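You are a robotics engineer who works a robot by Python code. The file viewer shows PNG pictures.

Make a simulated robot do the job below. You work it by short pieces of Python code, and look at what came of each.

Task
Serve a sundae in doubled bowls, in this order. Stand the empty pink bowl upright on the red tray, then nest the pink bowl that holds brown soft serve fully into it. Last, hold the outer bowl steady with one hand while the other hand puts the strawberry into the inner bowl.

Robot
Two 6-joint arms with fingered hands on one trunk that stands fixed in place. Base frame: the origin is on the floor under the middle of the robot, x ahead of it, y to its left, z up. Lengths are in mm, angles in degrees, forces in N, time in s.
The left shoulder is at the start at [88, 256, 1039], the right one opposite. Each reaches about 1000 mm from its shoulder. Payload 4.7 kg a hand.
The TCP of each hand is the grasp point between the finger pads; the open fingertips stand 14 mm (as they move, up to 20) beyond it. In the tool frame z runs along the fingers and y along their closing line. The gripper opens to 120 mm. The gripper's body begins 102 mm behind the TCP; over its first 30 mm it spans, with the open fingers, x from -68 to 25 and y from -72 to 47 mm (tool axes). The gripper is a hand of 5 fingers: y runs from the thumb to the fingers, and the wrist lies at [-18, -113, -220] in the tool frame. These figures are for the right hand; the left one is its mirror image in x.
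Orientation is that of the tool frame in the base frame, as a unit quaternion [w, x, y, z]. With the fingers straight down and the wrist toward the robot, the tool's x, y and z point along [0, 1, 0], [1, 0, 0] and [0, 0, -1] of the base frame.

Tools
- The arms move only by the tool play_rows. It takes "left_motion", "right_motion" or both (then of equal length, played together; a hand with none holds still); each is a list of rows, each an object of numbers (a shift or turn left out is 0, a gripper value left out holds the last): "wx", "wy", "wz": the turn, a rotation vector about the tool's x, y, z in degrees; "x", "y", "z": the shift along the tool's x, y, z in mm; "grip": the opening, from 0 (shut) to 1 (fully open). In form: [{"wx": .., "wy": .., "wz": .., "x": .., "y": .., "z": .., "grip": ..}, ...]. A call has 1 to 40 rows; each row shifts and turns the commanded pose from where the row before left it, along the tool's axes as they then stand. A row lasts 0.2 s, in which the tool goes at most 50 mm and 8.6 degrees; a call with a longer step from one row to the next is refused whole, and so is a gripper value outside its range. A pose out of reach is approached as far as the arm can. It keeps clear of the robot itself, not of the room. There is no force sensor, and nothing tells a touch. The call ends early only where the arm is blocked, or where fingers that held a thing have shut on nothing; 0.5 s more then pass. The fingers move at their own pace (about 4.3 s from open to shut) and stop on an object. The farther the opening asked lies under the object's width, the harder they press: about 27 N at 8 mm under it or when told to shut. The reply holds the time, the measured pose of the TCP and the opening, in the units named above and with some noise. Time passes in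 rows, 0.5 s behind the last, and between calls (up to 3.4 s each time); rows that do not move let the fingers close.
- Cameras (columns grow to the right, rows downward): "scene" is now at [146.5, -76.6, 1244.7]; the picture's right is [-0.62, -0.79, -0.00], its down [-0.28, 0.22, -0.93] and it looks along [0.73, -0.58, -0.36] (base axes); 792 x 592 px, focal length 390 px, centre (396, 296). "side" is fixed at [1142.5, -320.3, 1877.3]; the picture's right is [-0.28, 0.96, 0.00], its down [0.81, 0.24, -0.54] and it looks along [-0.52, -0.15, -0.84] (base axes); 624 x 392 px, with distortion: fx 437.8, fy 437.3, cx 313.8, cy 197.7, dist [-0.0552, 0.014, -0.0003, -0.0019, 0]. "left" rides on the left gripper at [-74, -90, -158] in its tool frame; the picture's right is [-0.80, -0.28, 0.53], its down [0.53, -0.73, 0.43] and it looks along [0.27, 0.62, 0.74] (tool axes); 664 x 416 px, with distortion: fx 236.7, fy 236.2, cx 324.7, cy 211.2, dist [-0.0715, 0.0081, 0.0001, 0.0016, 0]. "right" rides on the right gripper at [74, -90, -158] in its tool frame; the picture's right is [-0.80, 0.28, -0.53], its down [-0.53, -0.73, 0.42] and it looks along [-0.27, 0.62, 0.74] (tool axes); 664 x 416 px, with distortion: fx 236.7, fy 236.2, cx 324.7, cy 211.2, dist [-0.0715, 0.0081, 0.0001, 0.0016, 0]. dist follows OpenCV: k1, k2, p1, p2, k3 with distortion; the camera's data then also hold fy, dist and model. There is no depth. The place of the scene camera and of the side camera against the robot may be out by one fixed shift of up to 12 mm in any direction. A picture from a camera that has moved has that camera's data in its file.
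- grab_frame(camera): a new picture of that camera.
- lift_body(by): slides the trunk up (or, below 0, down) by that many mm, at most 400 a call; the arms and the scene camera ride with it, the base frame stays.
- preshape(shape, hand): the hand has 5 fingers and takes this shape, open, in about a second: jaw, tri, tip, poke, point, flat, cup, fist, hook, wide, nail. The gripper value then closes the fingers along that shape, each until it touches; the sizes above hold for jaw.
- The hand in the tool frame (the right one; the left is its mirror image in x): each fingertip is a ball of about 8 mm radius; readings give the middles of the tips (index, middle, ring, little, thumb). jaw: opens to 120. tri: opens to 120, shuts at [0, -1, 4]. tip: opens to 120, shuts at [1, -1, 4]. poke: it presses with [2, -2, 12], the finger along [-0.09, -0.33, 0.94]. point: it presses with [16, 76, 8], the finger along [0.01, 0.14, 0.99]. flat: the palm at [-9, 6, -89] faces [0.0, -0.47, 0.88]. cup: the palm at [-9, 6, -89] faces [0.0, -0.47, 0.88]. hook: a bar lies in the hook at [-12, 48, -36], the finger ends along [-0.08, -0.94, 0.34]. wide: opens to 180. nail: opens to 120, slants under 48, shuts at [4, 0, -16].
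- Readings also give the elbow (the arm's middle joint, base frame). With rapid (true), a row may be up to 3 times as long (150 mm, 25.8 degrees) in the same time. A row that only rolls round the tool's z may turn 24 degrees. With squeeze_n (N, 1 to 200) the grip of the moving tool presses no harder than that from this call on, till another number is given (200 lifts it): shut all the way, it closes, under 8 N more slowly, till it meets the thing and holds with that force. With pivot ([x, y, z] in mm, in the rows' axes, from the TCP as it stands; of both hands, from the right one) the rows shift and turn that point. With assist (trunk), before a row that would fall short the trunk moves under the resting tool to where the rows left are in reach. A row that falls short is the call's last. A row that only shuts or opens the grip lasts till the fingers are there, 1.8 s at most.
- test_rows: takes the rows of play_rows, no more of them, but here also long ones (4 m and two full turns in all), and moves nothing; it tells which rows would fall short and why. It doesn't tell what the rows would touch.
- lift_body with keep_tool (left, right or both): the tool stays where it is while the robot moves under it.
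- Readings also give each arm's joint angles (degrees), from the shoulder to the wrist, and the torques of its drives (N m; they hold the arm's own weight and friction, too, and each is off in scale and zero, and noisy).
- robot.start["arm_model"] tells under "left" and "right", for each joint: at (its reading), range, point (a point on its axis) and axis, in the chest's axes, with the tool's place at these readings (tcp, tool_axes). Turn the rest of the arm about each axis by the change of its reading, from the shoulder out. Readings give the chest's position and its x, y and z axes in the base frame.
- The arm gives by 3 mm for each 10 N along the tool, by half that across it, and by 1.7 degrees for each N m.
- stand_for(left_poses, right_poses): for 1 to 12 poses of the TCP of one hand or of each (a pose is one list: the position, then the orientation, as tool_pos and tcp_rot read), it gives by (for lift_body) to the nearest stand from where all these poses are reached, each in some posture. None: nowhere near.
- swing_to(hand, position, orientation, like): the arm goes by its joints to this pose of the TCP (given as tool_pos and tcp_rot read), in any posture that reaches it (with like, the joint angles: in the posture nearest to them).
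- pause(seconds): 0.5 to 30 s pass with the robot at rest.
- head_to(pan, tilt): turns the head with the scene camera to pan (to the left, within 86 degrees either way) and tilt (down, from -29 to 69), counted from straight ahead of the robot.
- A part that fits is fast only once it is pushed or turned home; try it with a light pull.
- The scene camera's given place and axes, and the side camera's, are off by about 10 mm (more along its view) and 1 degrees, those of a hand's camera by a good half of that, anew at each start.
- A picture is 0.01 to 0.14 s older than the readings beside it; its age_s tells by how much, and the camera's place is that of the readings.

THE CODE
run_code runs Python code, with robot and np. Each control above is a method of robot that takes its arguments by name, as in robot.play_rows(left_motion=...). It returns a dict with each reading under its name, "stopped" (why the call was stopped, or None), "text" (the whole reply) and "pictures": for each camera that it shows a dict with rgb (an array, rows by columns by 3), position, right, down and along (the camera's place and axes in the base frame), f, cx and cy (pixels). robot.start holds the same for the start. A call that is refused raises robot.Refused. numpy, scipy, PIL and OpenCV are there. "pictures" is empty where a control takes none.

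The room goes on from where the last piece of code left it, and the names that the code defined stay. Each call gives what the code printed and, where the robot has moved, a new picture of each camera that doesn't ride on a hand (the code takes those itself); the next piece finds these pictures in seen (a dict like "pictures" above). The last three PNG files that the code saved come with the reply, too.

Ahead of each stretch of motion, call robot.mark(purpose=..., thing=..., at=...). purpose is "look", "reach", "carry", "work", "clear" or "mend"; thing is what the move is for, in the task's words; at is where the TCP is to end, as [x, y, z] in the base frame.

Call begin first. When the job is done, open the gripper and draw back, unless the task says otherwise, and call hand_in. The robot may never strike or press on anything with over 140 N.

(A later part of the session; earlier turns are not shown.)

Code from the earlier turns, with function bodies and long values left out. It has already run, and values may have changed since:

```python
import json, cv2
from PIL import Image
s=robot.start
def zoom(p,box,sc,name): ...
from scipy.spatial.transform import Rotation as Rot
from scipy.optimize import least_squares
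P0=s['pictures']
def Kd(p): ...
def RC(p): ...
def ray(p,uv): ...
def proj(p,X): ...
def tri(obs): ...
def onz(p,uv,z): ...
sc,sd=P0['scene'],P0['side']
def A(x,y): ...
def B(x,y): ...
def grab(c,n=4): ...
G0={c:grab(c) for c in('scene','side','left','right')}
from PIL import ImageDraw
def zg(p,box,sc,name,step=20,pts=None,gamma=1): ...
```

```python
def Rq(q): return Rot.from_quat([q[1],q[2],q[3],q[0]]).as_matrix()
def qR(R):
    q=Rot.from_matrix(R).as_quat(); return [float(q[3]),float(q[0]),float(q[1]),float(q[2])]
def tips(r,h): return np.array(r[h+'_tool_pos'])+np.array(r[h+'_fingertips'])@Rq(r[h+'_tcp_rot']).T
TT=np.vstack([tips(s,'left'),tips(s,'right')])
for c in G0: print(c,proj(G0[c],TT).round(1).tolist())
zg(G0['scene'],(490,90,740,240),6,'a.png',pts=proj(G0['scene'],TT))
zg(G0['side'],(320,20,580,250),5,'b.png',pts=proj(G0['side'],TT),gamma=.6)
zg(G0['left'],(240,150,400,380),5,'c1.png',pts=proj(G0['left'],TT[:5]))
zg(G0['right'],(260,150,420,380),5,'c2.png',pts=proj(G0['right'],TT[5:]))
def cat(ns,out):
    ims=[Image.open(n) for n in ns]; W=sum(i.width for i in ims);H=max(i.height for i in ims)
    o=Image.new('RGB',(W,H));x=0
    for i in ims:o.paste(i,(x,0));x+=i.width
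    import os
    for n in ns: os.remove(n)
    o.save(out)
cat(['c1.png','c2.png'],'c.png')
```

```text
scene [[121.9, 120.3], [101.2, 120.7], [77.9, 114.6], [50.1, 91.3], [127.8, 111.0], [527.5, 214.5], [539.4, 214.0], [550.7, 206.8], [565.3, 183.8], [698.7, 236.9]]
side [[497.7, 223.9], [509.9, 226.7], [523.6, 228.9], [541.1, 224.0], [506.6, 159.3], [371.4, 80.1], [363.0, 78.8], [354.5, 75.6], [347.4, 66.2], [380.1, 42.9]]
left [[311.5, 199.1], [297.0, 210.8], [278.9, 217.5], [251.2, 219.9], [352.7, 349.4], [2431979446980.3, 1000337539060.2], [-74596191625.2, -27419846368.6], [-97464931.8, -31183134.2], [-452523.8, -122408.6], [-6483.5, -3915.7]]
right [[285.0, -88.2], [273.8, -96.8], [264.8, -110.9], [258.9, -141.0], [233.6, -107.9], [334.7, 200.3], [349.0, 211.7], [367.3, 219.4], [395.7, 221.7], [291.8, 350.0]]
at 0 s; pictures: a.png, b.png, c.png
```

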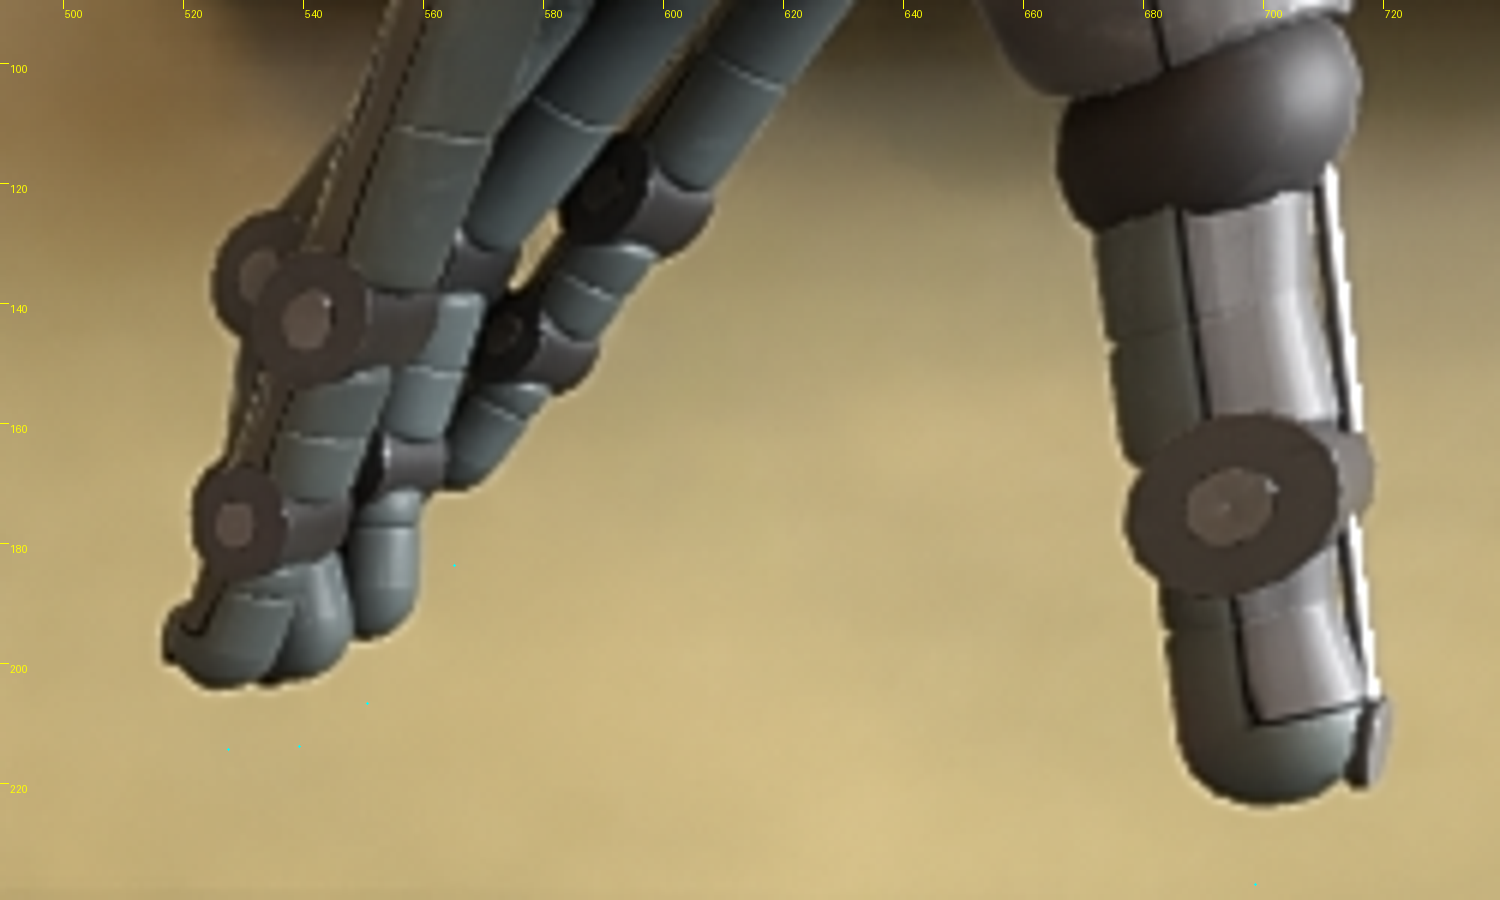

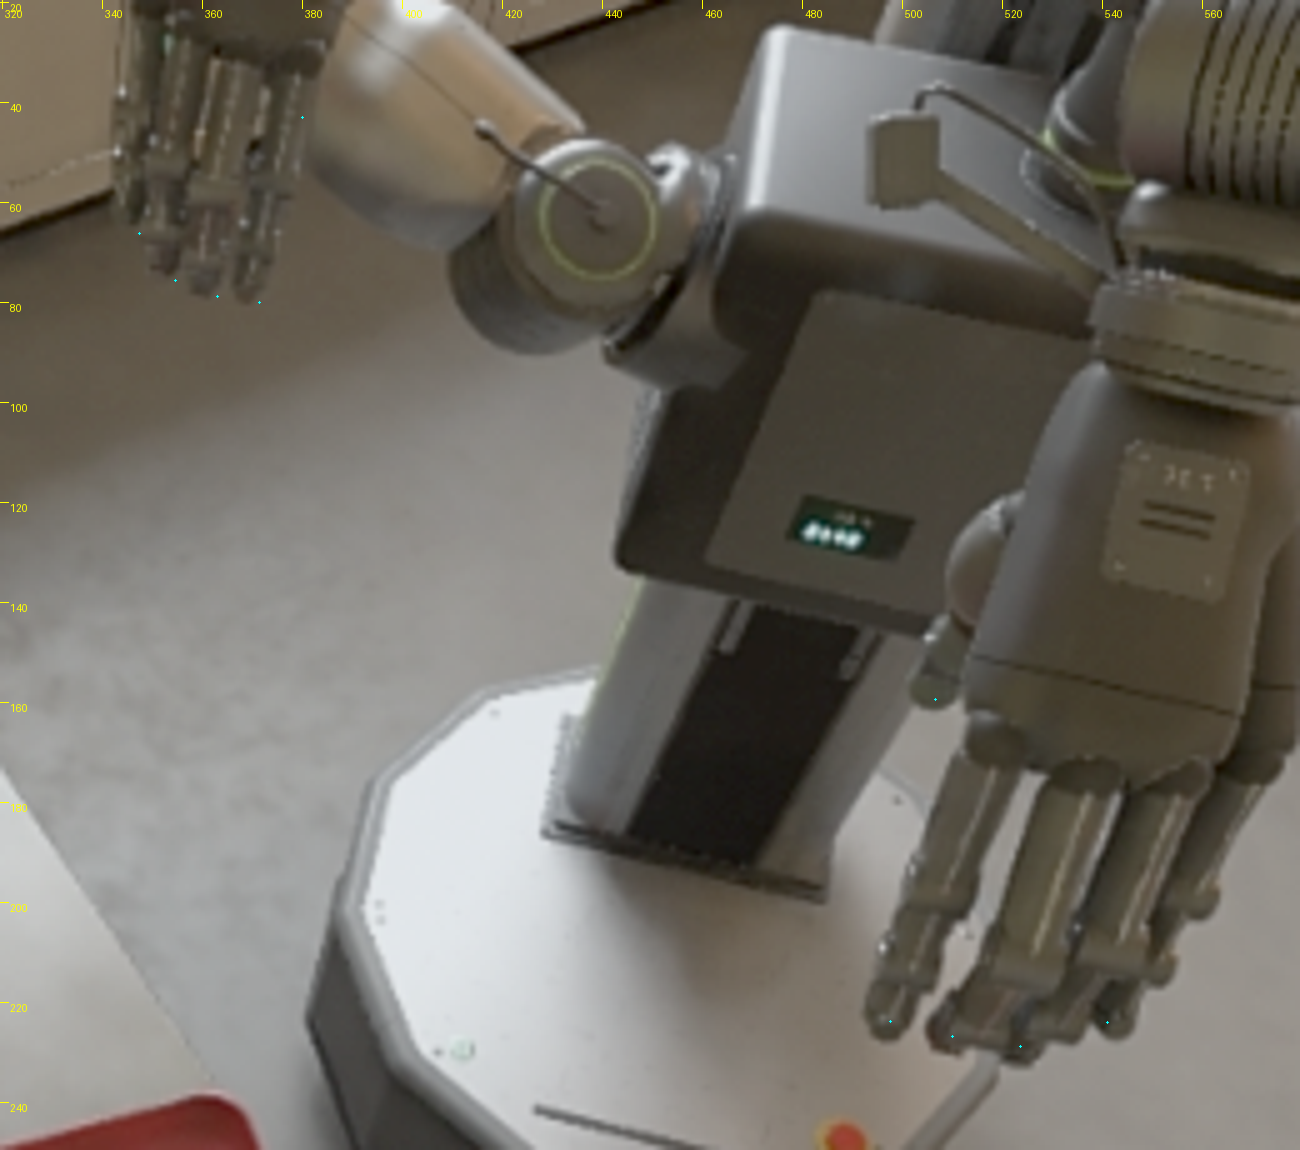

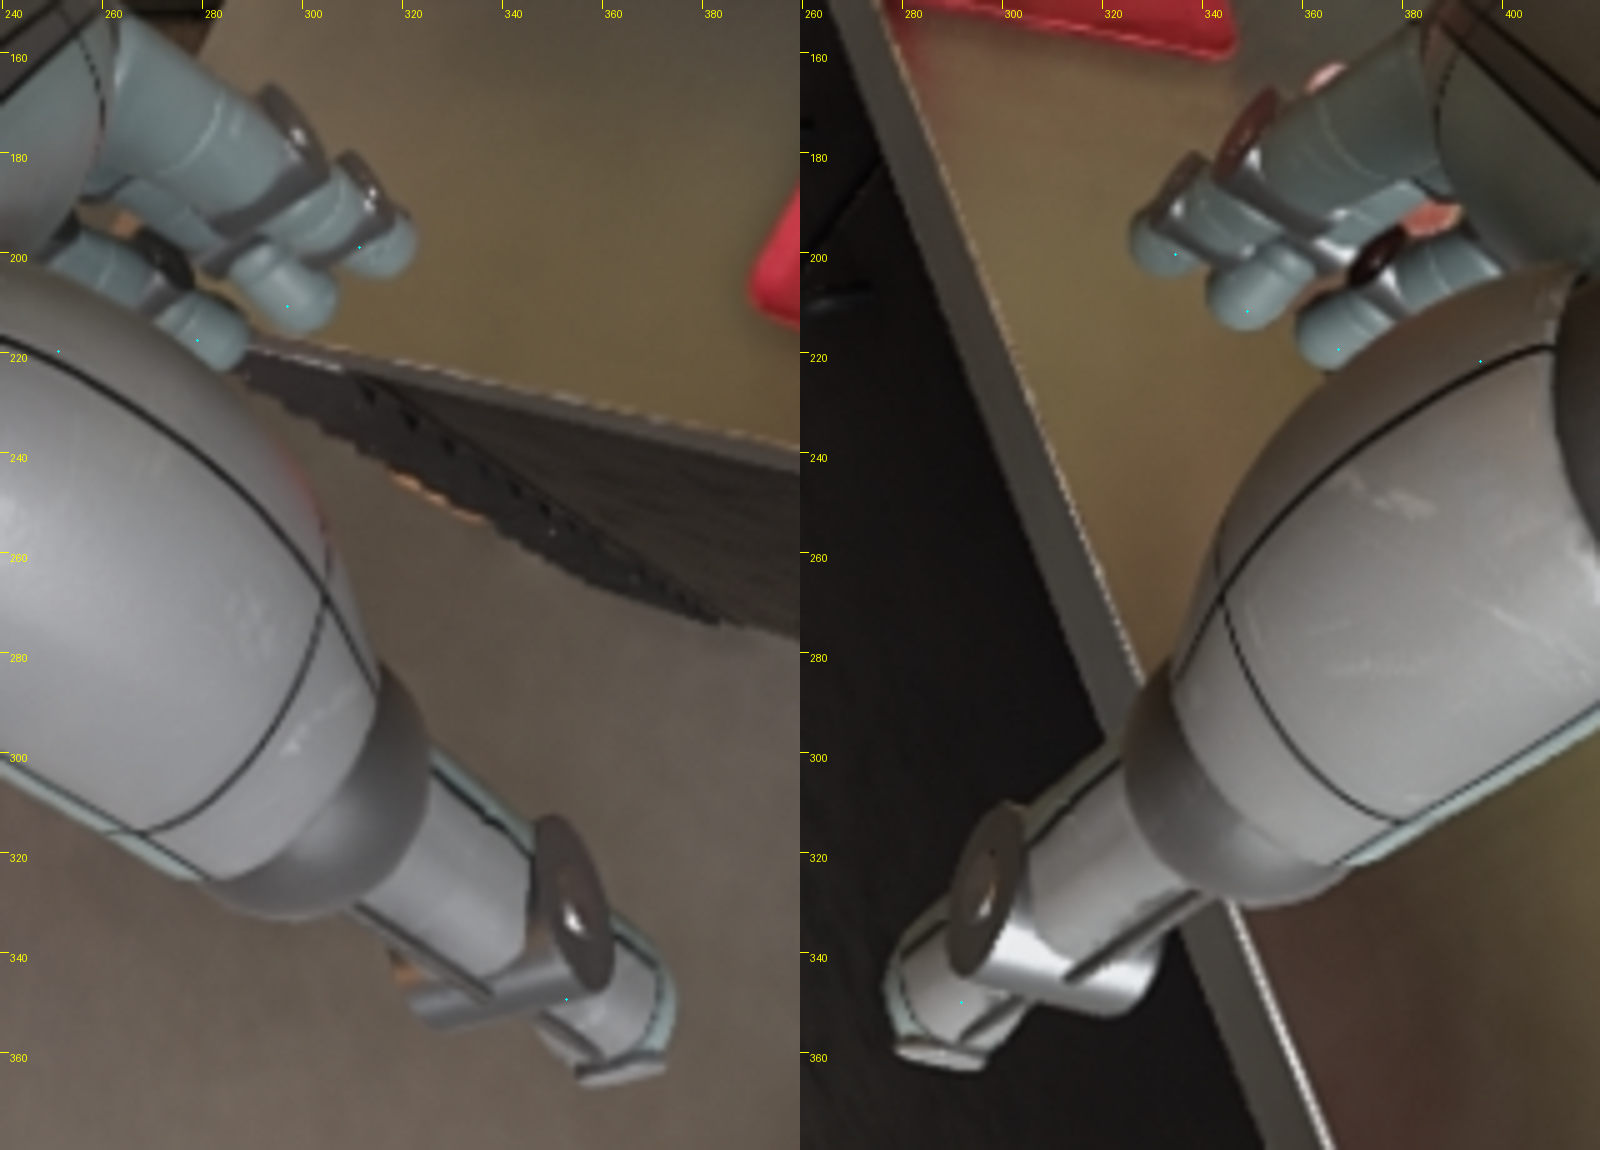

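```python
cams=['scene','side','left','right']
def corr(p,x):
    q=dict(p); R=RC(p); R2=R@Rot.from_rotvec(np.radians(x[3:6])).as_matrix()
    q['position']=np.array(p['position'])+R@x[:3]; q['right'],q['down'],q['along']=R2.T; return q
anch=[('scene',0,(120.7,109.3)),('scene',1,(100,110.7)),('scene',2,(77.5,105.5)),('scene',3,(49,80.7)),('scene',4,(126.5,98.3)),
('scene',5,(527,196)),('scene',6,(539,195.5)),('scene',7,(551.5,188.7)),('scene',8,(566.5,165)),('scene',9,(700.5,211)),
('side',0,(497.1,222.5)),('side',4,(506.1,156.7)),('side',3,(542.7,223.1)),('side',1,(509.3,225.5)),('side',5,(369.3,76.9)),('side',6,(360.3,75.5)),('side',7,(352.5,71.7)),('side',8,(345.3,61.7)),
('left',0,(316.1,198.5)),('left',1,(299.9,208.9)),('left',2,(283.1,217.1)),('left',4,(361.5,348.5)),
('right',5,(332.1,198.1)),('right',6,(348.1,208.5)),('right',7,(365.3,216.9)),('right',9,(290.5,346.5))]
LM={'dtf':{'scene':(343.5,182.7),'side':(216,300.5),'right':(415.8,85.5),'left':(524.9,6.1)},
'dbf':{'scene':(349.3,277.1),'right':(364.5,137.2),'left':(517.5,106.5)},
'dtb':{'scene':(364.5,173.9),'side':(76.7,368.5),'right':(449.7,99.5)},
'k1':{'scene':(329.5,129.5),'side':(121.5,359.5),'right':(458.3,50.5)},
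'k2':{'scene':(287.5,130.5),'right':(439.3,26.2)},
'sp1':{'scene':(303.3,165.3),'side':(269,306.3),'right':(402.2,50.5)},
'straw':{'scene':A(1304,255),'side':B(175,142),'right':(448.6,330.4)},
'dtl':{'scene':(64.8,183.8),'left':(259.8,84.2)},
'dbl':{'scene':(91.5,270.3),'left':(298.3,128.7),'right':(295.8,9.2)}}
def Z(o,sc,pts): return [(o[0]+x/sc-.5,o[1]+y/sc-.5) for x,y in pts]
TE={'side':dict(r=Z((60,220),4,[(905,156),(1190,75)]),f=Z((60,220),4,[(1243,100),(1413,520)]),l=Z((60,220),4,[(1395,572),(1065,679)]),b=Z((60,220),4,[(881,195),(1014,655)])),
'scene':dict(b=Z((170,110),5,[(510,865),(1030,927)]),l=Z((170,110),5,[(125,1037),(440,873)]),f=Z((170,110),5,[(130,1064),(770,1170)]),r=Z((170,110),5,[(835,1160),(1050,950)])),
'right':dict(l=Z((240,0),6,[(200,419),(505,535)]),b=Z((240,0),6,[(530,565),(643,935)]),r=Z((240,0),6,[(620,972),(260,901)]),f=Z((240,0),6,[(221,855),(160,440)])),
'left':dict(b=Z((380,0),5,[(290,695),(950,796)]),r=Z((380,0),5,[(990,860),(812,1290)]),f=Z((380,0),5,[(720,1320),(70,1063)]),l=Z((380,0),5,[(53,1025),(222,715)]))}
names=list(LM)
def res0(x):
    C={c:corr(G0[c],x[6*i:6*i+6]) for i,c in enumerate(cams)}
    r=[]
    for i,c in enumerate(cams):
        sg=np.array([10,10,12,.8,.8,.8]) if i<2 else np.array([3.5,3.5,5,.5,.5,.5])
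        r+=list(x[6*i:6*i+6]/sg)
    for c,k,uv in anch:
        d=np.linalg.norm(TT[k]-C[c]['position']); sg=np.hypot(.7,C[c]['f']/d*1.0)
        r+=list((proj(C[c],TT[k])[0]-uv)/sg)
    X=x[30:30+3*len(names)].reshape(-1,3)
    for n,Xn in zip(names,X):
        for c,uv in LM[n].items(): r+=list((proj(C[c],Xn)[0]-uv)/.7)
    r.append((X[names.index('dbf'),2]-X[names.index('dbl'),2])/1); r.append((X[names.index('dtf'),2]-X[names.index('dtl'),2])/1)
    tx,ty,tz,th,a,b=x[24:30]; u=np.array([np.cos(np.radians(th)),np.sin(np.radians(th)),0]); v=np.array([-u[1],u[0],0]); T=np.array([tx,ty,tz])
    L={'r':(T-a*u,v),'l':(T+a*u,v),'f':(T+b*v,u),'b':(T-b*v,u)}
    for c in TE:
        for e,pts in TE[c].items():
            for uv in pts:
                o,w=ray(C[c],uv); n=np.cross(L[e][0]-o,L[e][1]); n/=np.linalg.norm(n); r.append(w@n*C[c]['f']/.6)
    return np.array(r)
x0=np.r_[np.zeros(24),[823,-347,947,33,150,110],np.concatenate([tri([(G0[c],uv) for c,uv in LM[n].items()])[0] for n in names])]
so=least_squares(res0,x0); xs=so.x; sig=np.sqrt(np.diag(np.linalg.inv(so.jac.T@so.jac)))
np.set_printoptions(suppress=True,precision=2,linewidth=160)
print(so.cost*2,len(so.fun)-len(xs)); print(xs[:24].reshape(4,6)); print('tray',xs[24:30],sig[24:30])
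for i,n in enumerate(names): print(n,xs[30+3*i:33+3*i],sig[30+3*i:33+3*i])
print(so.fun.round(1))
CX={c:xs[6*i:6*i+6] for i,c in enumerate(cams)}
C0={c:corr(G0[c],CX[c]) for c in cams}
print('empty',tri([(C0['scene'],A(646,260)),(C0['side'],B(695,405))]))
print('full',tri([(C0['scene'],A(231,175)),(C0['side'],B(661,775))]))
```

```text
44.819637947183026 105
[[ 5.55 11.96  1.34 -0.52 -0.81  0.68]
 [ 0.22  2.36 13.73 -0.15  0.43 -0.22]
 [-5.23  0.31  1.   -0.21  0.28  0.48]
 [ 1.81  0.05 -0.54 -0.63 -0.04  0.39]]
tray [ 817.16 -339.48  936.96   32.95  149.89  109.75] [1.35 1.2  1.13 0.21 0.56 0.54]
dtf [ 940.42 -544.57 1147.91] [1.59 1.64 1.66]
dbf [ 942.24 -546.17  920.35] [3.43 2.68 2.78]
dtb [1107.57 -712.   1148.22] [1.93 2.54 2.56]
k1 [1084.19 -598.2  1262.73] [1.82 2.11 2.16]
k2 [1158.14 -518.87 1262.49] [11.4   4.39  2.22]
sp1 [ 936.25 -448.76 1189.78] [1.68 1.47 1.61]
straw [ 435.6  -949.35  932.74] [1.81 3.17 2.43]
dtl [1452.08  -40.42 1147.76] [10.57  2.56  1.83]
dbl [1448.7   -38.18  920.33] [8.39 2.71 2.85]
[ 0.6  1.2  0.1 -0.7 -1.   0.9  0.   0.2  1.1 -0.2  0.5 -0.3 -1.5  0.1  0.2 -0.4  0.6  1.   0.5  0.  -0.1 -1.3 -0.1  0.8  0.4  1.   0.6 -0.  -0.2 -0.8  0.2
  0.7 -1.3 -0.7  0.4 -0.   0.6  0.1 -0.2 -0.1 -0.5 -0.   0.2  0.5  0.2 -0.1  0.3  0.3 -1.3 -0.5  0.5 -0.2 -0.  -0.4  0.6 -0.4 -0.4  0.3 -0.4  0.7 -0.6 -0.5
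  0.8  0.8 -0.4 -0.3 -0.5 -0.1  0.7 -0.4 -0.6  0.4  0.3 -0.3 -0.  -0.  -0.3 -0.3  0.6  0.5 -0.6  1.3  0.2 -0.6  0.3 -0.1  0.1 -0.1 -0.2  0.1 -0.2  0.2  0.1
  0.1  0.6  0.2 -0.1  0.2  0.1  0.1  0.5  0.1  0.1  0.2  0.1 -0.2 -0.3 -0.2 -0.4 -0.2 -0.6  0.  -0.6  0.1 -0.1 -0.3  0.1  0.6  0.1 -0.3 -0.3  0.1 -0.   0.2
  0.7 -0.5 -0.4 -0.7  0.   0.2  1.2 -0.7  0.2  0.4 -0.3 -0.3  0.5 -1.1  0.4 -0.3 -0.8  0.1 -0.2 -0.5  0.8  0.4  0.7  0.4  0.   0.3 -0.8 -0.7 -0.5  0.3  0.5
  0.2 -0.4 -0.2 -0.9  1.2 -0.2  1.1]
empty (array([ 540.89, -642.02,  975.8 ]), [0.2, 0.2])
full (array([ 711.13, -592.54,  975.79]), [0.1, 0.1])
at 0 s; pictures: none, as the robot has not moved
```

```python
from scipy.ndimage import map_coordinates, gaussian_filter
from scipy.spatial import ConvexHull
def circ(c,r,z,n=120):
    t=np.linspace(0,2*np.pi,n,endpoint=False); return np.c_[c[0]+r*np.cos(t),c[1]+r*np.sin(t),np.full(n,z)]
def hull(p,c,prof):
    P=proj(p,np.vstack([circ(c,r,z) for r,z in prof])); return P[ConvexHull(P).vertices]
def sdist(H,pts):
    E=np.roll(H,-1,0)-H; N=np.c_[E[:,1],-E[:,0]]; N/=np.linalg.norm(N,axis=1)[:,None]
    return np.max(((np.array(pts)[:,None,:]-H[None])*N[None]).sum(2),1)
E0=[540.9,-642];F0=[711.1,-592.5]
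def ov(p,cs,prof): return np.vstack([proj(p,circ(c,r,z,60)) for c in cs for r,z in prof])
prof=[(55,976),(32,920)]
zg(C0['scene'],(390,255,550,340),10,'a.png',pts=ov(C0['scene'],[E0,F0],prof),gamma=.8)
zg(C0['side'],(210,140,290,260),10,'c1.png',pts=ov(C0['side'],[E0,F0],prof),gamma=.7)
zg(C0['left'],(600,90,664,190),10,'c2.png',pts=ov(C0['left'],[F0],prof),gamma=.8)
cat(['c1.png','c2.png'],'b.png')
```

```text
at 0 s; pictures: a.png, b.png
```

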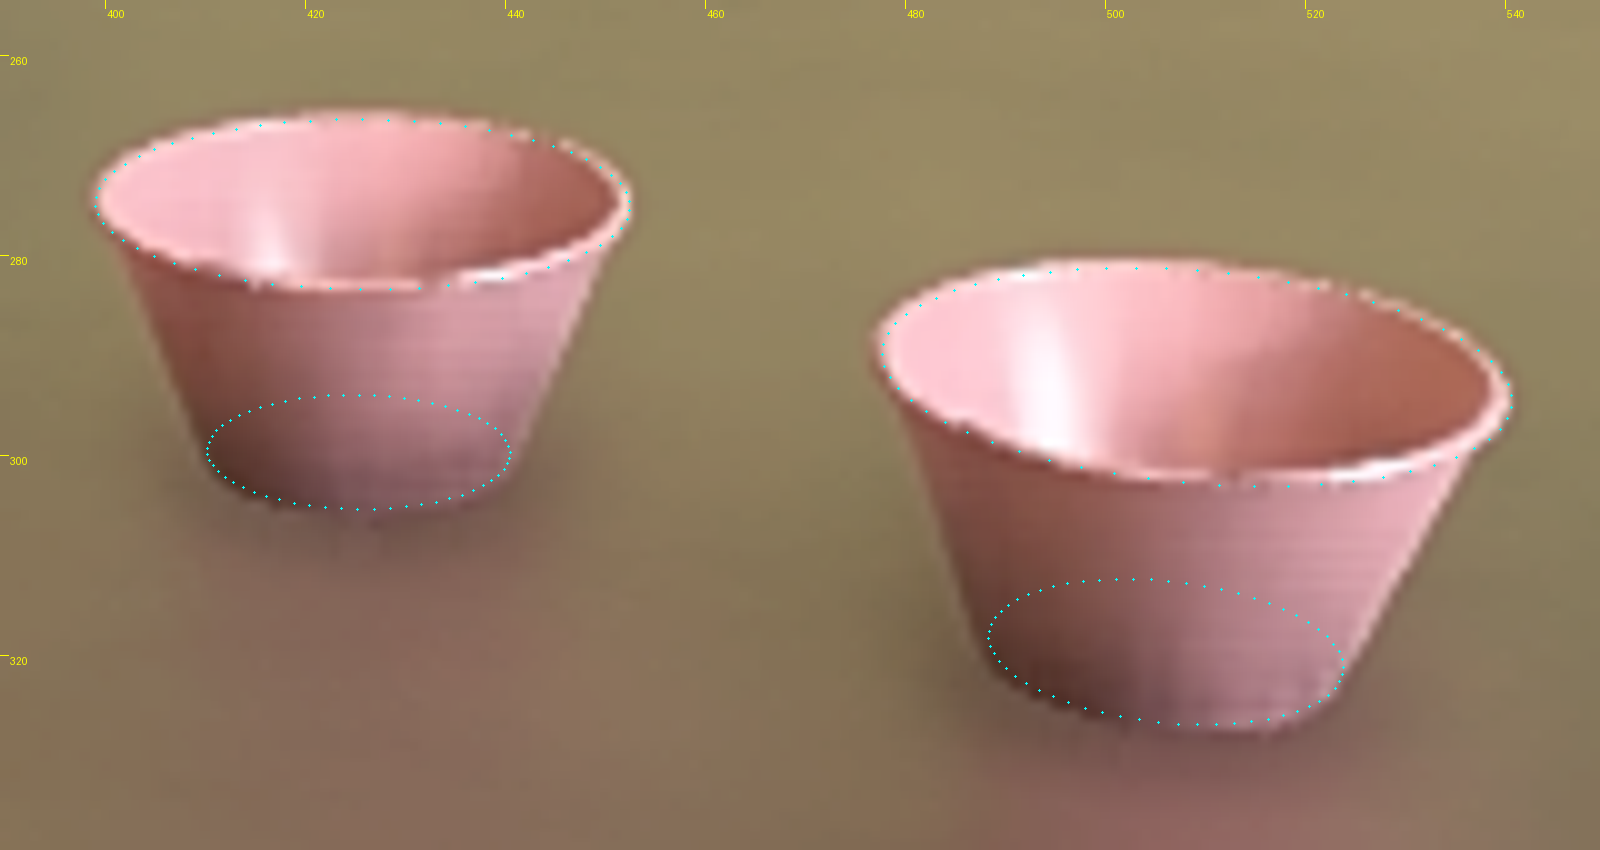

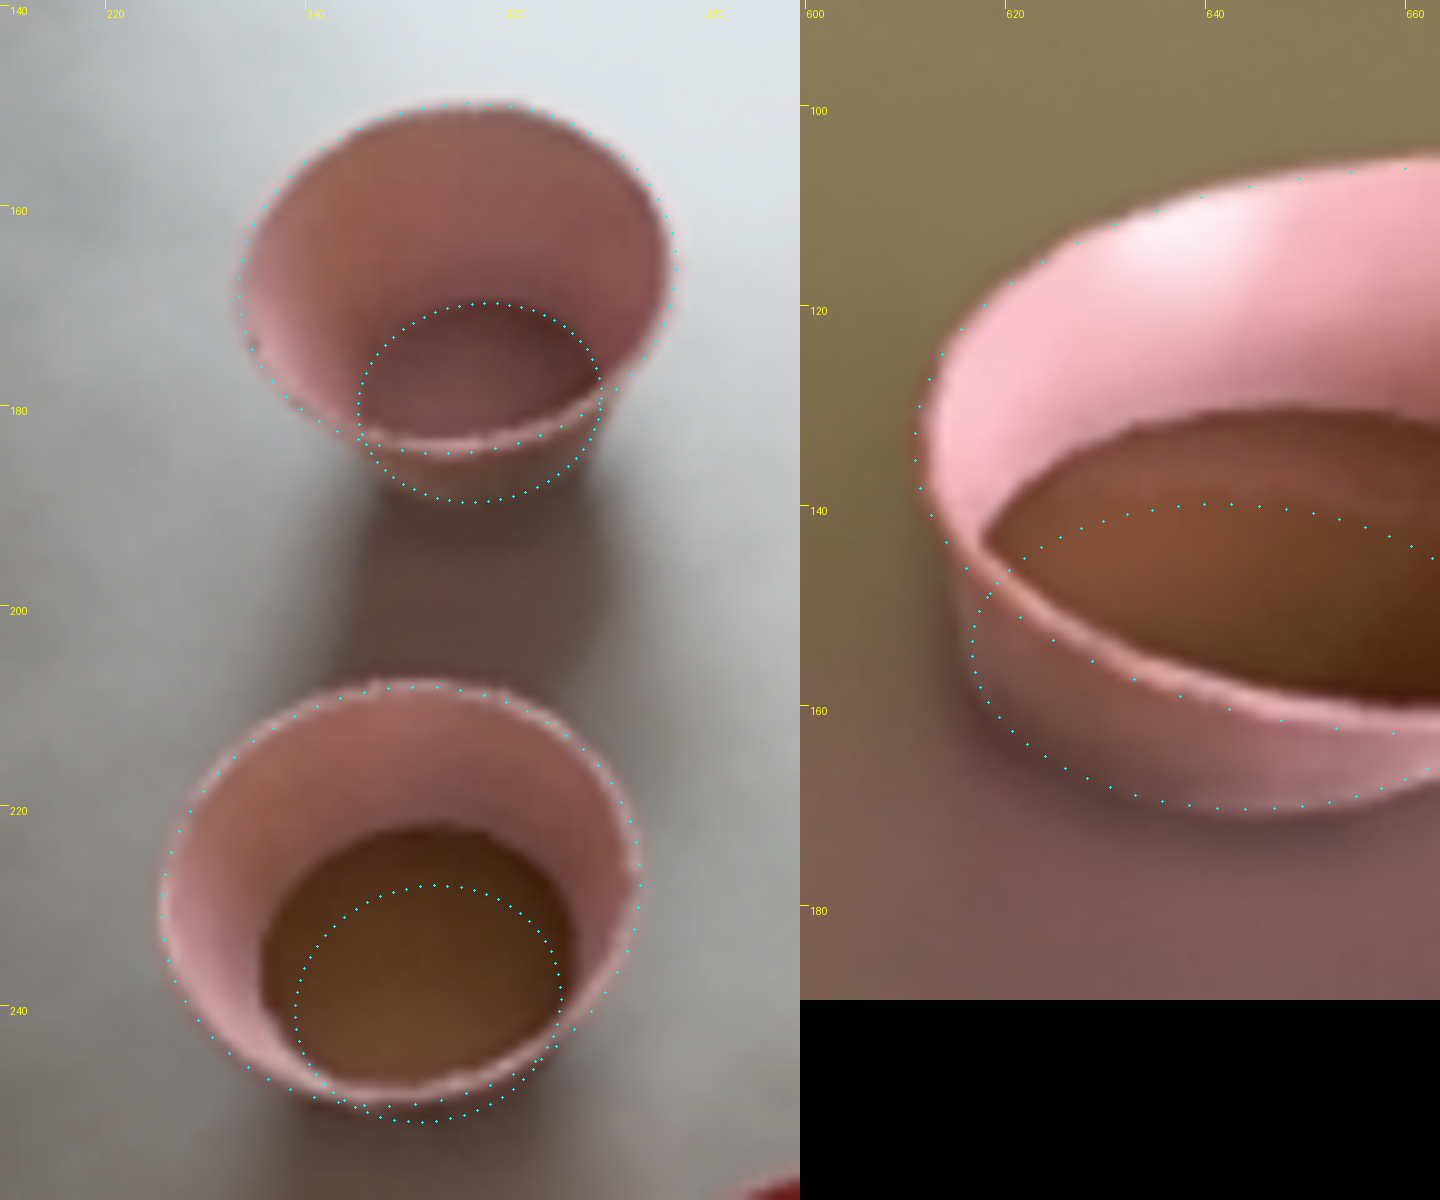

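```python
AM=s['arm_model']
def fk(h,q,chest=None,full=False):
    m=AM[h]; cp=np.array(s['chest position'] if chest is None else chest); CA=np.array(s['chest axes']).T
    R=np.eye(3);t=np.zeros(3);pts=[]
    for i in range(7):
        p=np.array(m['point'][i]);a=np.array(m['axis'][i]); pts.append(cp+CA@(R@p+t))
        if np.linalg.norm(a)<.5: continue
        Ri=Rot.from_rotvec(a/np.linalg.norm(a)*np.radians(q[i]-m['at'][i])).as_matrix()
        t=t+R@(p-Ri@p);R=R@Ri
    P=cp+CA@(R@np.array(m['tcp'])+t); T=CA@R@np.array(m['tool_axes']).T
    return (P,T,np.array(pts)) if full else (P,T)
idx=[0,1,3,4,5,6]
def ik(h,P,R,q0,chest=None):
    rg=np.array(AM[h]['range'])[idx]
    def f(x):
        q=np.zeros(7);q[idx]=x;p,r=fk(h,q,chest); return np.r_[p-P,300*Rot.from_matrix(r@R.T).as_rotvec()]
    so=least_squares(f,np.clip(np.array(q0,float)[idx],rg[:,0]+.01,rg[:,1]-.01),bounds=(rg[:,0],rg[:,1]),max_nfev=60)
    q=np.zeros(7);q[idx]=so.x; return q,float(np.linalg.norm(so.fun))
for h in('left','right'): print(fk(h,s[h+'_joint angles']))
def Rz(a): return Rot.from_euler('z',a,degrees=True).as_matrix()
def Rx(a): return Rot.from_euler('x',a,degrees=True).as_matrix()
def Ry(a): return Rot.from_euler('y',a,degrees=True).as_matrix()
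D0=np.array([[0,1,0],[1,0,0],[0,0,-1.]]).T
def down(yaw): return Rz(yaw)@D0
qr=s['right_joint angles'];ql=s['left_joint angles']
for dz in(0,150):
  ch=np.array(s['chest position'])+[0,0,dz]
  for nm,P in(('E',[541,-642,975]),('F',[711,-592,975]),('T',[805,-325,980]),('Tup',[805,-325,1060]),('S',[436,-949,935])):
    for yaw in(-75,-50,-25,0,25,50,75):
        q,e=ik('right',np.array(P),down(yaw),qr,ch)
        if e<1: print(dz,nm,yaw,q.round(0),fk('right',q,ch,True)[2][3].round(0))
# finger geometry
Pr=np.array(s['right_tool_pos']);Rr=Rq(s['right_tcp_rot'])
def ontool(p,uv,x,P,R):
    o,v=ray(p,uv);o=R.T@(o-P);v=R.T@v; return o+v*(x-o[0])/v[0]
for n,uv,x in(('iDIP',(236,525),16),('iPIP',(308,320),17),('tIP',(1230,508),11),('tMCP',(1205,125),0),('ttip',(1266,730),0),('itip',(225,640),7)):
    print(n,ontool(C0['scene'],Z((490,90),6,[uv])[0],x,Pr,Rr))
zg(C0['scene'],(490,0,792,240),5,'a.png',gamma=.7)
zg(C0['scene'],(620,270,660,310),20,'b.png',step=5,pts=proj(C0['scene'],np.vstack([circ([435.6,-949.4],16,930,24),[[435.6,-949.4,z] for z in range(920,960,5)]])))
```

```text
(array([ 660.67, -122.42, 1277.99]), array([[-0.,  1.,  0.],
       [ 1.,  0., -0.],
       [-0.,  0., -1.]]))
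(array([ 295.02, -413.87, 1187.82]), array([[-0.,  1.,  0.],
       [ 1.,  0., -0.],
       [-0.,  0., -1.]]))
0 E -50 [  35.   85.    0.  106.   59. -110.   62.] [ 203. -677. 1016.]
0 E -25 [ 21. 100.   0. 102.  80. -80.  43.] [ 128. -683. 1092.]
0 E 0 [  7. 110.   0.  95. 106. -58.   8.] [ 103. -666. 1155.]
0 E 25 [ 24.  95.   0.  85. 108. -79. -21.] [ 147. -685. 1062.]
0 E 50 [  39.   84.    0.   73.  107. -101.  -45.] [ 214. -673. 1018.]
0 F -25 [  57.   59.    0.   81.   39. -107.   24.] [ 376. -576.  957.]
0 F 0 [  57.   62.    0.   75.   56. -100.    2.] [ 360. -592.  970.]
0 F 25 [  61.   62.    0.   62.   68. -101.  -26.] [ 371. -586.  990.]
0 F 50 [  71.   59.    0.   42.   70. -109.  -57.] [ 402. -557. 1030.]
0 T 0 [  70.   31.    0.   77.   27. -110.   12.] [ 492. -395.  945.]
0 T 25 [  71.   35.    0.   70.   45. -105.   -8.] [ 487. -417.  962.]
0 T 50 [  76.   36.    0.   56.   57. -105.  -34.] [ 491. -415.  994.]
0 T 75 [  86.   35.    0.   31.   60. -110.  -66.] [ 500. -386. 1062.]
0 Tup 0 [  80.   33.    0.   70.   27. -112.   10.] [ 503. -384. 1016.]
0 Tup 25 [  81.   36.    0.   62.   44. -108.  -10.] [ 496. -404. 1032.]
0 Tup 50 [  86.   37.    0.   46.   55. -108.  -36.] [ 495. -399. 1070.]
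0 S -75 [  7. 101.   0.  64.  69. -77.  51.] [ 111. -684. 1090.]
0 S -25 [  1. 103.   0.  48. 110. -64. -18.] [ 104. -683. 1099.]
0 S 0 [ 50.  90.   0.  17.  78. -90. -59.] [ 208. -670. 1077.]
150 E -50 [ 17.  80.   0. 112.  51. -97.  69.] [ 164. -681. 1095.]
150 E -25 [  5.  92.   0. 109.  66. -68.  50.] [ 114. -692. 1172.]
150 E 0 [ -1.  97.   0. 101.  88. -52.  14.] [ 101. -691. 1204.]
150 E 25 [  7.  90.   0.  91. 105. -62. -25.] [ 120. -692. 1158.]
150 E 50 [ 19.  81.   0.  79. 108. -84. -52.] [ 172. -682. 1108.]
150 E 75 [  32.   73.    0.   68.  104. -107.  -74.] [ 238. -658. 1082.]
150 F -50 [  44.   49.    0.   87.   19. -108.   46.] [ 363. -549. 1000.]
150 F -25 [ 41.  55.   0.  87.  37. -95.  28.] [ 330. -585. 1013.]
150 F 0 [ 40.  59.   0.  81.  56. -87.   3.] [ 315. -603. 1030.]
150 F 25 [ 44.  59.   0.  69.  70. -88. -27.] [ 329. -599. 1047.]
150 F 50 [ 53.  57.   0.  52.  76. -98. -58.] [ 369. -576. 1076.]
150 F 75 [  69.   53.    0.   21.   64. -110.  -95.] [ 428. -527. 1152.]
150 T -50 [  60.   17.    0.   78.  -13. -114.   46.] [ 477. -316.  989.]
150 T -25 [  57.   22.    0.   84.    4. -108.   29.] [ 463. -357.  977.]
150 T 0 [  55.   27.    0.   83.   24. -101.   12.] [ 453. -398.  982.]
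150 T 25 [ 56.  31.   0.  77.  42. -96. -10.] [ 452. -423. 1001.]
150 T 50 [ 61.  33.   0.  64.  56. -97. -36.] [ 464. -426. 1033.]
150 T 75 [  69.   32.    0.   44.   62. -104.  -66.] [ 488. -404. 1087.]
150 Tup -25 [  65.   24.    0.   82.    6. -113.   29.] [ 487. -359. 1035.]
150 Tup 0 [  63.   30.    0.   81.   26. -106.   13.] [ 477. -399. 1039.]
150 Tup 25 [  64.   34.    0.   74.   44. -101.   -8.] [ 473. -423. 1057.]
150 Tup 50 [  68.   35.    0.   61.   58. -102.  -34.] [ 480. -423. 1088.]
150 Tup 75 [  76.   34.    0.   40.   62. -108.  -64.] [ 497. -399. 1145.]
150 S -75 [ -2.  91.   0.  69.  60. -68.  60.] [  98. -694. 1162.]
150 S -50 [-13.  96.   0.  66.  84. -48.  30.] [  79. -692. 1196.]
150 S -25 [ -7.  93.   0.  55. 106. -50. -16.] [  86. -694. 1174.]
150 S 0 [ 16.  85.   0.  32. 105. -73. -56.] [ 152. -688. 1135.]
iDIP [ 16.    62.54 -14.23]
iPIP [ 17.    53.45 -43.16]
tIP [ 11.   -62.35 -22.25]
tMCP [  0.   -47.57 -62.52]
ttip [  0.   -68.23   2.99]
itip [ 7.   68.48  4.15]
at 0 s; pictures: a.png, b.png
```

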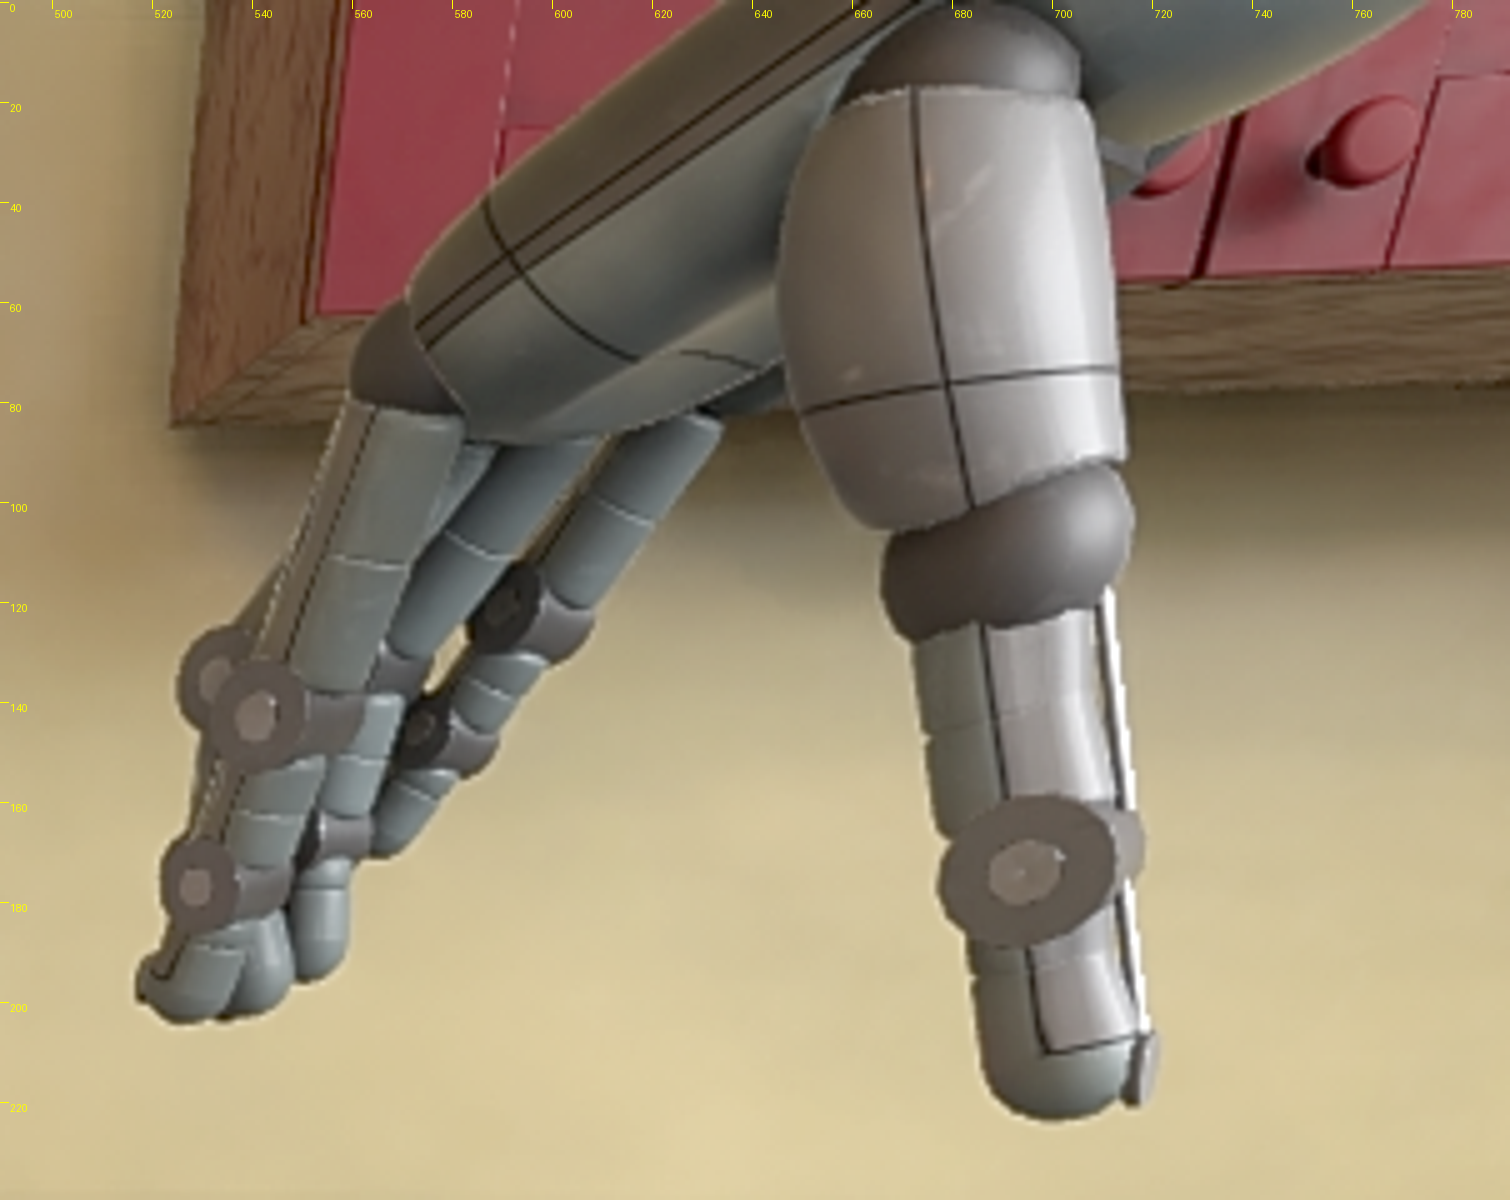

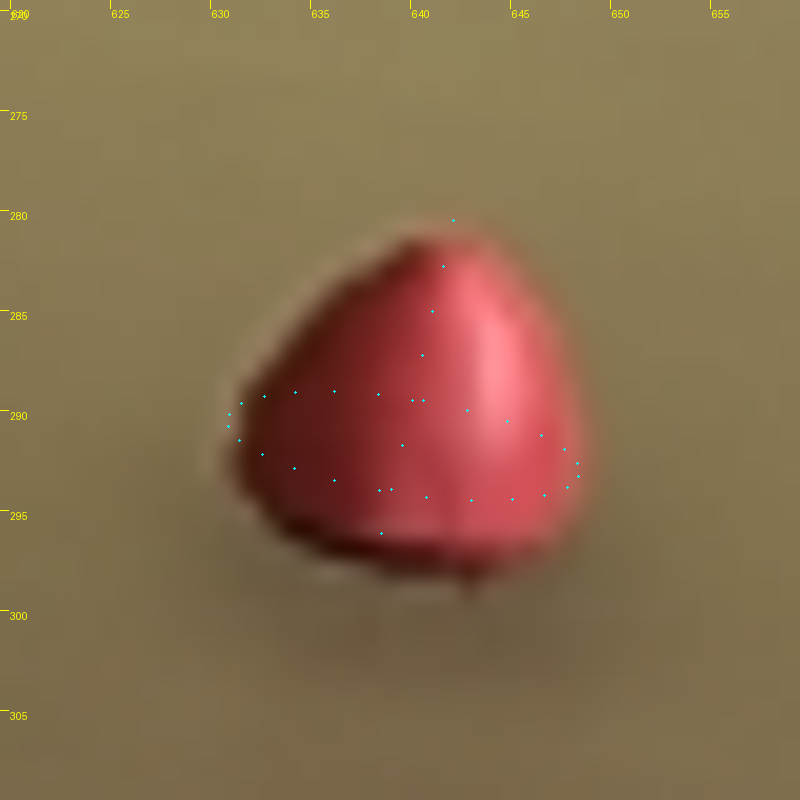

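```python
ed=[onz(C0['scene'],uv,920) for uv in[(0,336),(400,358),(790,378)]]+[onz(C0['side'],uv,920) for uv in[(218,23),(300,143),(466,390)]]
print(np.array(ed))
def sideL(head,pitch,roll=0):
    R=np.array([[0,0,-1.],[0,1,0],[1,0,0]]).T
    return Rz(head)@Ry(pitch)@R@Rz(roll)
print(sideL(-70,30,-10))
for dz in(140,200):
  ch=np.array(s['chest position'])+[0,0,dz]
  for T in([817,-339],[795,-330]):
    for head in(-50,-60,-70,-80,-90):
      for roll in (10,):
        R=sideL(head,30,roll); P=np.r_[T,962]-18*Rz(head)[:,0]
        for q0 in ([80,0,0,40,0,-30,-60],[80,0,0,40,90,-30,-150],ql):
            q,e=ik('left',P,R,q0,ch)
            if e<1: break
        print(dz,T,head,roll,round(e,1),q.round(0),fk('left',q,ch,True)[2][[3,5]].round(0).tolist())
```

```text
[[ 1071.58   105.72   920.  ]
 [  556.86  -402.33   920.  ]
 [  173.4   -786.21   920.  ]
 [  -47.05 -1006.76   920.  ]
 [  389.62  -571.98   920.  ]
 [  910.91   -56.49   920.  ]]
[[-0.33  0.9   0.3 ]
 [ 0.4   0.42 -0.81]
 [-0.85 -0.15 -0.5 ]]
140 [817, -339] -50 10 73.5 [ 93. -23.   0.   2. -38. -28. 124.] [[417.0, -18.0, 1132.0], [667.0, -217.0, 1063.0]]
140 [817, -339] -60 10 50.7 [ 69. -23.   0.  43. -15. -38.  81.] [[407.0, 25.0, 993.0], [664.0, -169.0, 1054.0]]
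140 [817, -339] -70 10 20.4 [ 65. -23.   0.  49.  -4. -38.  66.] [[399.0, 33.0, 969.0], [660.0, -151.0, 1044.0]]
140 [817, -339] -80 10 0.0 [ 64. -21.   0.  49.  11. -38.  51.] [[405.0, 43.0, 966.0], [671.0, -134.0, 1040.0]]
140 [817, -339] -90 10 0.0 [ 69. -17.   0.  40.  35. -36.  32.] [[433.0, 61.0, 997.0], [708.0, -112.0, 1040.0]]
140 [795, -330] -50 10 93.6 [ 71. -23.   0.  42. -22. -45.  91.] [[411.0, 21.0, 1006.0], [664.0, -177.0, 1072.0]]
140 [795, -330] -60 10 65.4 [ 65. -23.   0.  52. -11. -43.  74.] [[399.0, 33.0, 969.0], [657.0, -148.0, 1058.0]]
140 [795, -330] -70 10 34.3 [ 61. -23.   0.  56.  -1. -42.  61.] [[391.0, 39.0, 950.0], [653.0, -133.0, 1047.0]]
140 [795, -330] -80 10 1.6 [ 59. -23.   0.  58.   9. -43.  50.] [[386.0, 42.0, 939.0], [650.0, -124.0, 1040.0]]
140 [795, -330] -90 10 0.0 [ 63. -19.   0.  51.  28. -43.  35.] [[415.0, 63.0, 961.0], [686.0, -103.0, 1040.0]]
200 [817, -339] -50 10 76.0 [ 86. -23.   0.   2. -50. -22. 132.] [[420.0, -5.0, 1152.0], [668.0, -196.0, 1054.0]]
200 [817, -339] -60 10 53.6 [ 68. -23.   0.  33. -20. -27.  86.] [[405.0, 27.0, 1046.0], [668.0, -168.0, 1046.0]]
200 [817, -339] -70 10 23.0 [ 62. -23.   0.  42.  -4. -29.  65.] [[394.0, 36.0, 1017.0], [663.0, -149.0, 1042.0]]
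200 [817, -339] -80 10 0.0 [ 62. -22.   0.  43.  13. -30.  47.] [[398.0, 46.0, 1012.0], [671.0, -134.0, 1040.0]]
200 [817, -339] -90 10 0.0 [ 68. -17.   0.  31.  43. -29.  21.] [[430.0, 61.0, 1050.0], [708.0, -112.0, 1040.0]]
200 [795, -330] -50 10 94.0 [ 86. -23.   0.   2. -48. -22. 130.] [[420.0, -5.0, 1152.0], [668.0, -196.0, 1053.0]]
200 [795, -330] -60 10 68.9 [ 62. -23.   0.  45. -12. -33.  74.] [[393.0, 38.0, 1013.0], [662.0, -146.0, 1048.0]]
200 [795, -330] -70 10 37.3 [ 58. -23.   0.  50.   1. -33.  58.] [[383.0, 44.0, 994.0], [657.0, -131.0, 1043.0]]
200 [795, -330] -80 10 4.3 [ 56. -23.   0.  52.  12. -35.  45.] [[378.0, 46.0, 984.0], [653.0, -122.0, 1040.0]]
200 [795, -330] -90 10 0.0 [ 61. -19.   0.  45.  33. -36.  27.] [[406.0, 64.0, 1006.0], [686.0, -103.0, 1040.0]]
at 0 s; pictures: none, as the robot has not moved
```

```python
q=qr;q2=ql
for dz in range(0,181,30):
    ch=np.array(s['chest position'])+[0,0,dz]
    q,e=ik('right',*fk('right',qr),q,ch); q2,e2=ik('left',*fk('left',ql),q2,ch); print(dz,q.round(0),round(e,1),q2.round(0),round(e2,1))
ch=np.array(s['chest position'])+[0,0,170]
for z0 in(1187,1357):
  qq=q if z0==1187 else qr
  for t in np.linspace(0,1,9):
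    P=(1-t)*np.array([297,-417,z0])+t*np.array([541,-642,1030]); qq,e=ik('right',P,down(0),qq,ch); print(P.round(0),qq.round(0),round(e,1),fk('right',qq,ch,True)[2][3].round(0))
R=sideL(-85,30,10);P=np.array([817,-339,962])-18*Rz(-85)[:,0]
r=robot.stand_for(left_poses=[list(P)+qR(R)],right_poses=[[541,-642,975]+qR(down(0)),[711,-592,975]+qR(down(10)),[817,-339,980]+qR(down(15)),[817,-339,1070]+qR(down(55)),[436,-949,935]+qR(down(-25))])
print(r['text'])
```

```text
0 [ 61. 123.   0. 121. 127. -94.  42.] 0.0 [ 126.    0.    0.   31.   14. -114.   34.] 0.0
30 [  70.  110.    0.  126.  123. -106.   54.] 8.3 [ 123.   -1.    0.   34.   13. -115.   34.] 11.4
60 [  68.  110.    0.  130.  122. -104.   56.] 22.3 [ 120.   -2.    0.   37.   11. -115.   34.] 23.4
90 [  66.  110.    0.  135.  121. -101.   59.] 34.5 [ 117.   -4.    0.   39.   10. -115.   35.] 34.0
120 [ 63. 110.   0. 139. 120. -98.  62.] 44.8 [ 113.   -5.    0.   43.    8. -115.   35.] 43.2
150 [ 60. 110.   0. 144. 117. -95.  65.] 52.9 [ 108.   -7.    0.   47.    6. -115.   35.] 50.7
180 [ 53. 111.   0. 144. 115. -91.  63.] 63.0 [ 103.   -9.    0.   53.    3. -115.   34.] 55.9
[ 297. -417. 1187.] [ 54. 111.   0. 144. 115. -92.  64.] 60.4 [  86. -659. 1348.]
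[ 328. -445. 1167.] [ 44. 110.   0. 144. 106. -89.  62.] 70.7 [  95. -661. 1341.]
[ 358. -473. 1148.] [ 33. 110.   0. 138.  99. -84.  55.] 77.5 [  99. -663. 1337.]
[ 388. -501. 1128.] [ 23. 110.   0. 131.  94. -77.  48.] 78.3 [ 101. -664. 1332.]
[ 419. -530. 1108.] [ 15. 110.   0. 124.  93. -70.  40.] 72.9 [ 102. -665. 1328.]
[ 450. -558. 1089.] [  7. 110.   0. 116.  93. -62.  32.] 61.5 [ 103. -666. 1324.]
[ 480. -586. 1069.] [  1. 110.   0. 110.  95. -54.  24.] 44.5 [ 103. -668. 1321.]
[ 510. -614. 1050.] [ -5. 110.   0. 105.  98. -47.  17.] 22.6 [ 103. -668. 1318.]
[ 541. -642. 1030.] [ -2. 103.   0. 100.  95. -50.  13.] 0.0 [ 101. -684. 1267.]
[ 297. -417. 1357.] [ 62. 122.   0. 121. 126. -96.  43.] 0.0 [  12. -635. 1383.]
[ 328. -445. 1316.] [  63.  110.    0.  122.  117. -103.   47.] 21.4 [  86. -659. 1348.]
[ 358. -473. 1275.] [ 52. 110.   0. 121. 112. -98.  43.] 42.1 [  91. -660. 1345.]
[ 388. -501. 1234.] [ 41. 110.   0. 119. 106. -91.  38.] 55.4 [  96. -661. 1340.]
[ 419. -530. 1194.] [ 29. 110.   0. 116. 102. -82.  33.] 60.5 [  99. -663. 1335.]
[ 450. -558. 1153.] [ 18. 110.   0. 112. 100. -72.  27.] 56.9 [ 102. -665. 1330.]
[ 480. -586. 1112.] [  8. 110.   0. 107.  99. -62.  22.] 44.8 [ 103. -666. 1325.]
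[ 510. -614. 1071.] [ -2. 110.   0. 104. 100. -51.  16.] 24.5 [ 103. -668. 1320.]
[ 541. -642. 1030.] [ -2. 103.   0. 100.  95. -50.  13.] 0.0 [ 101. -684. 1267.]
by: None
at 0 s; pictures: scene, side
```

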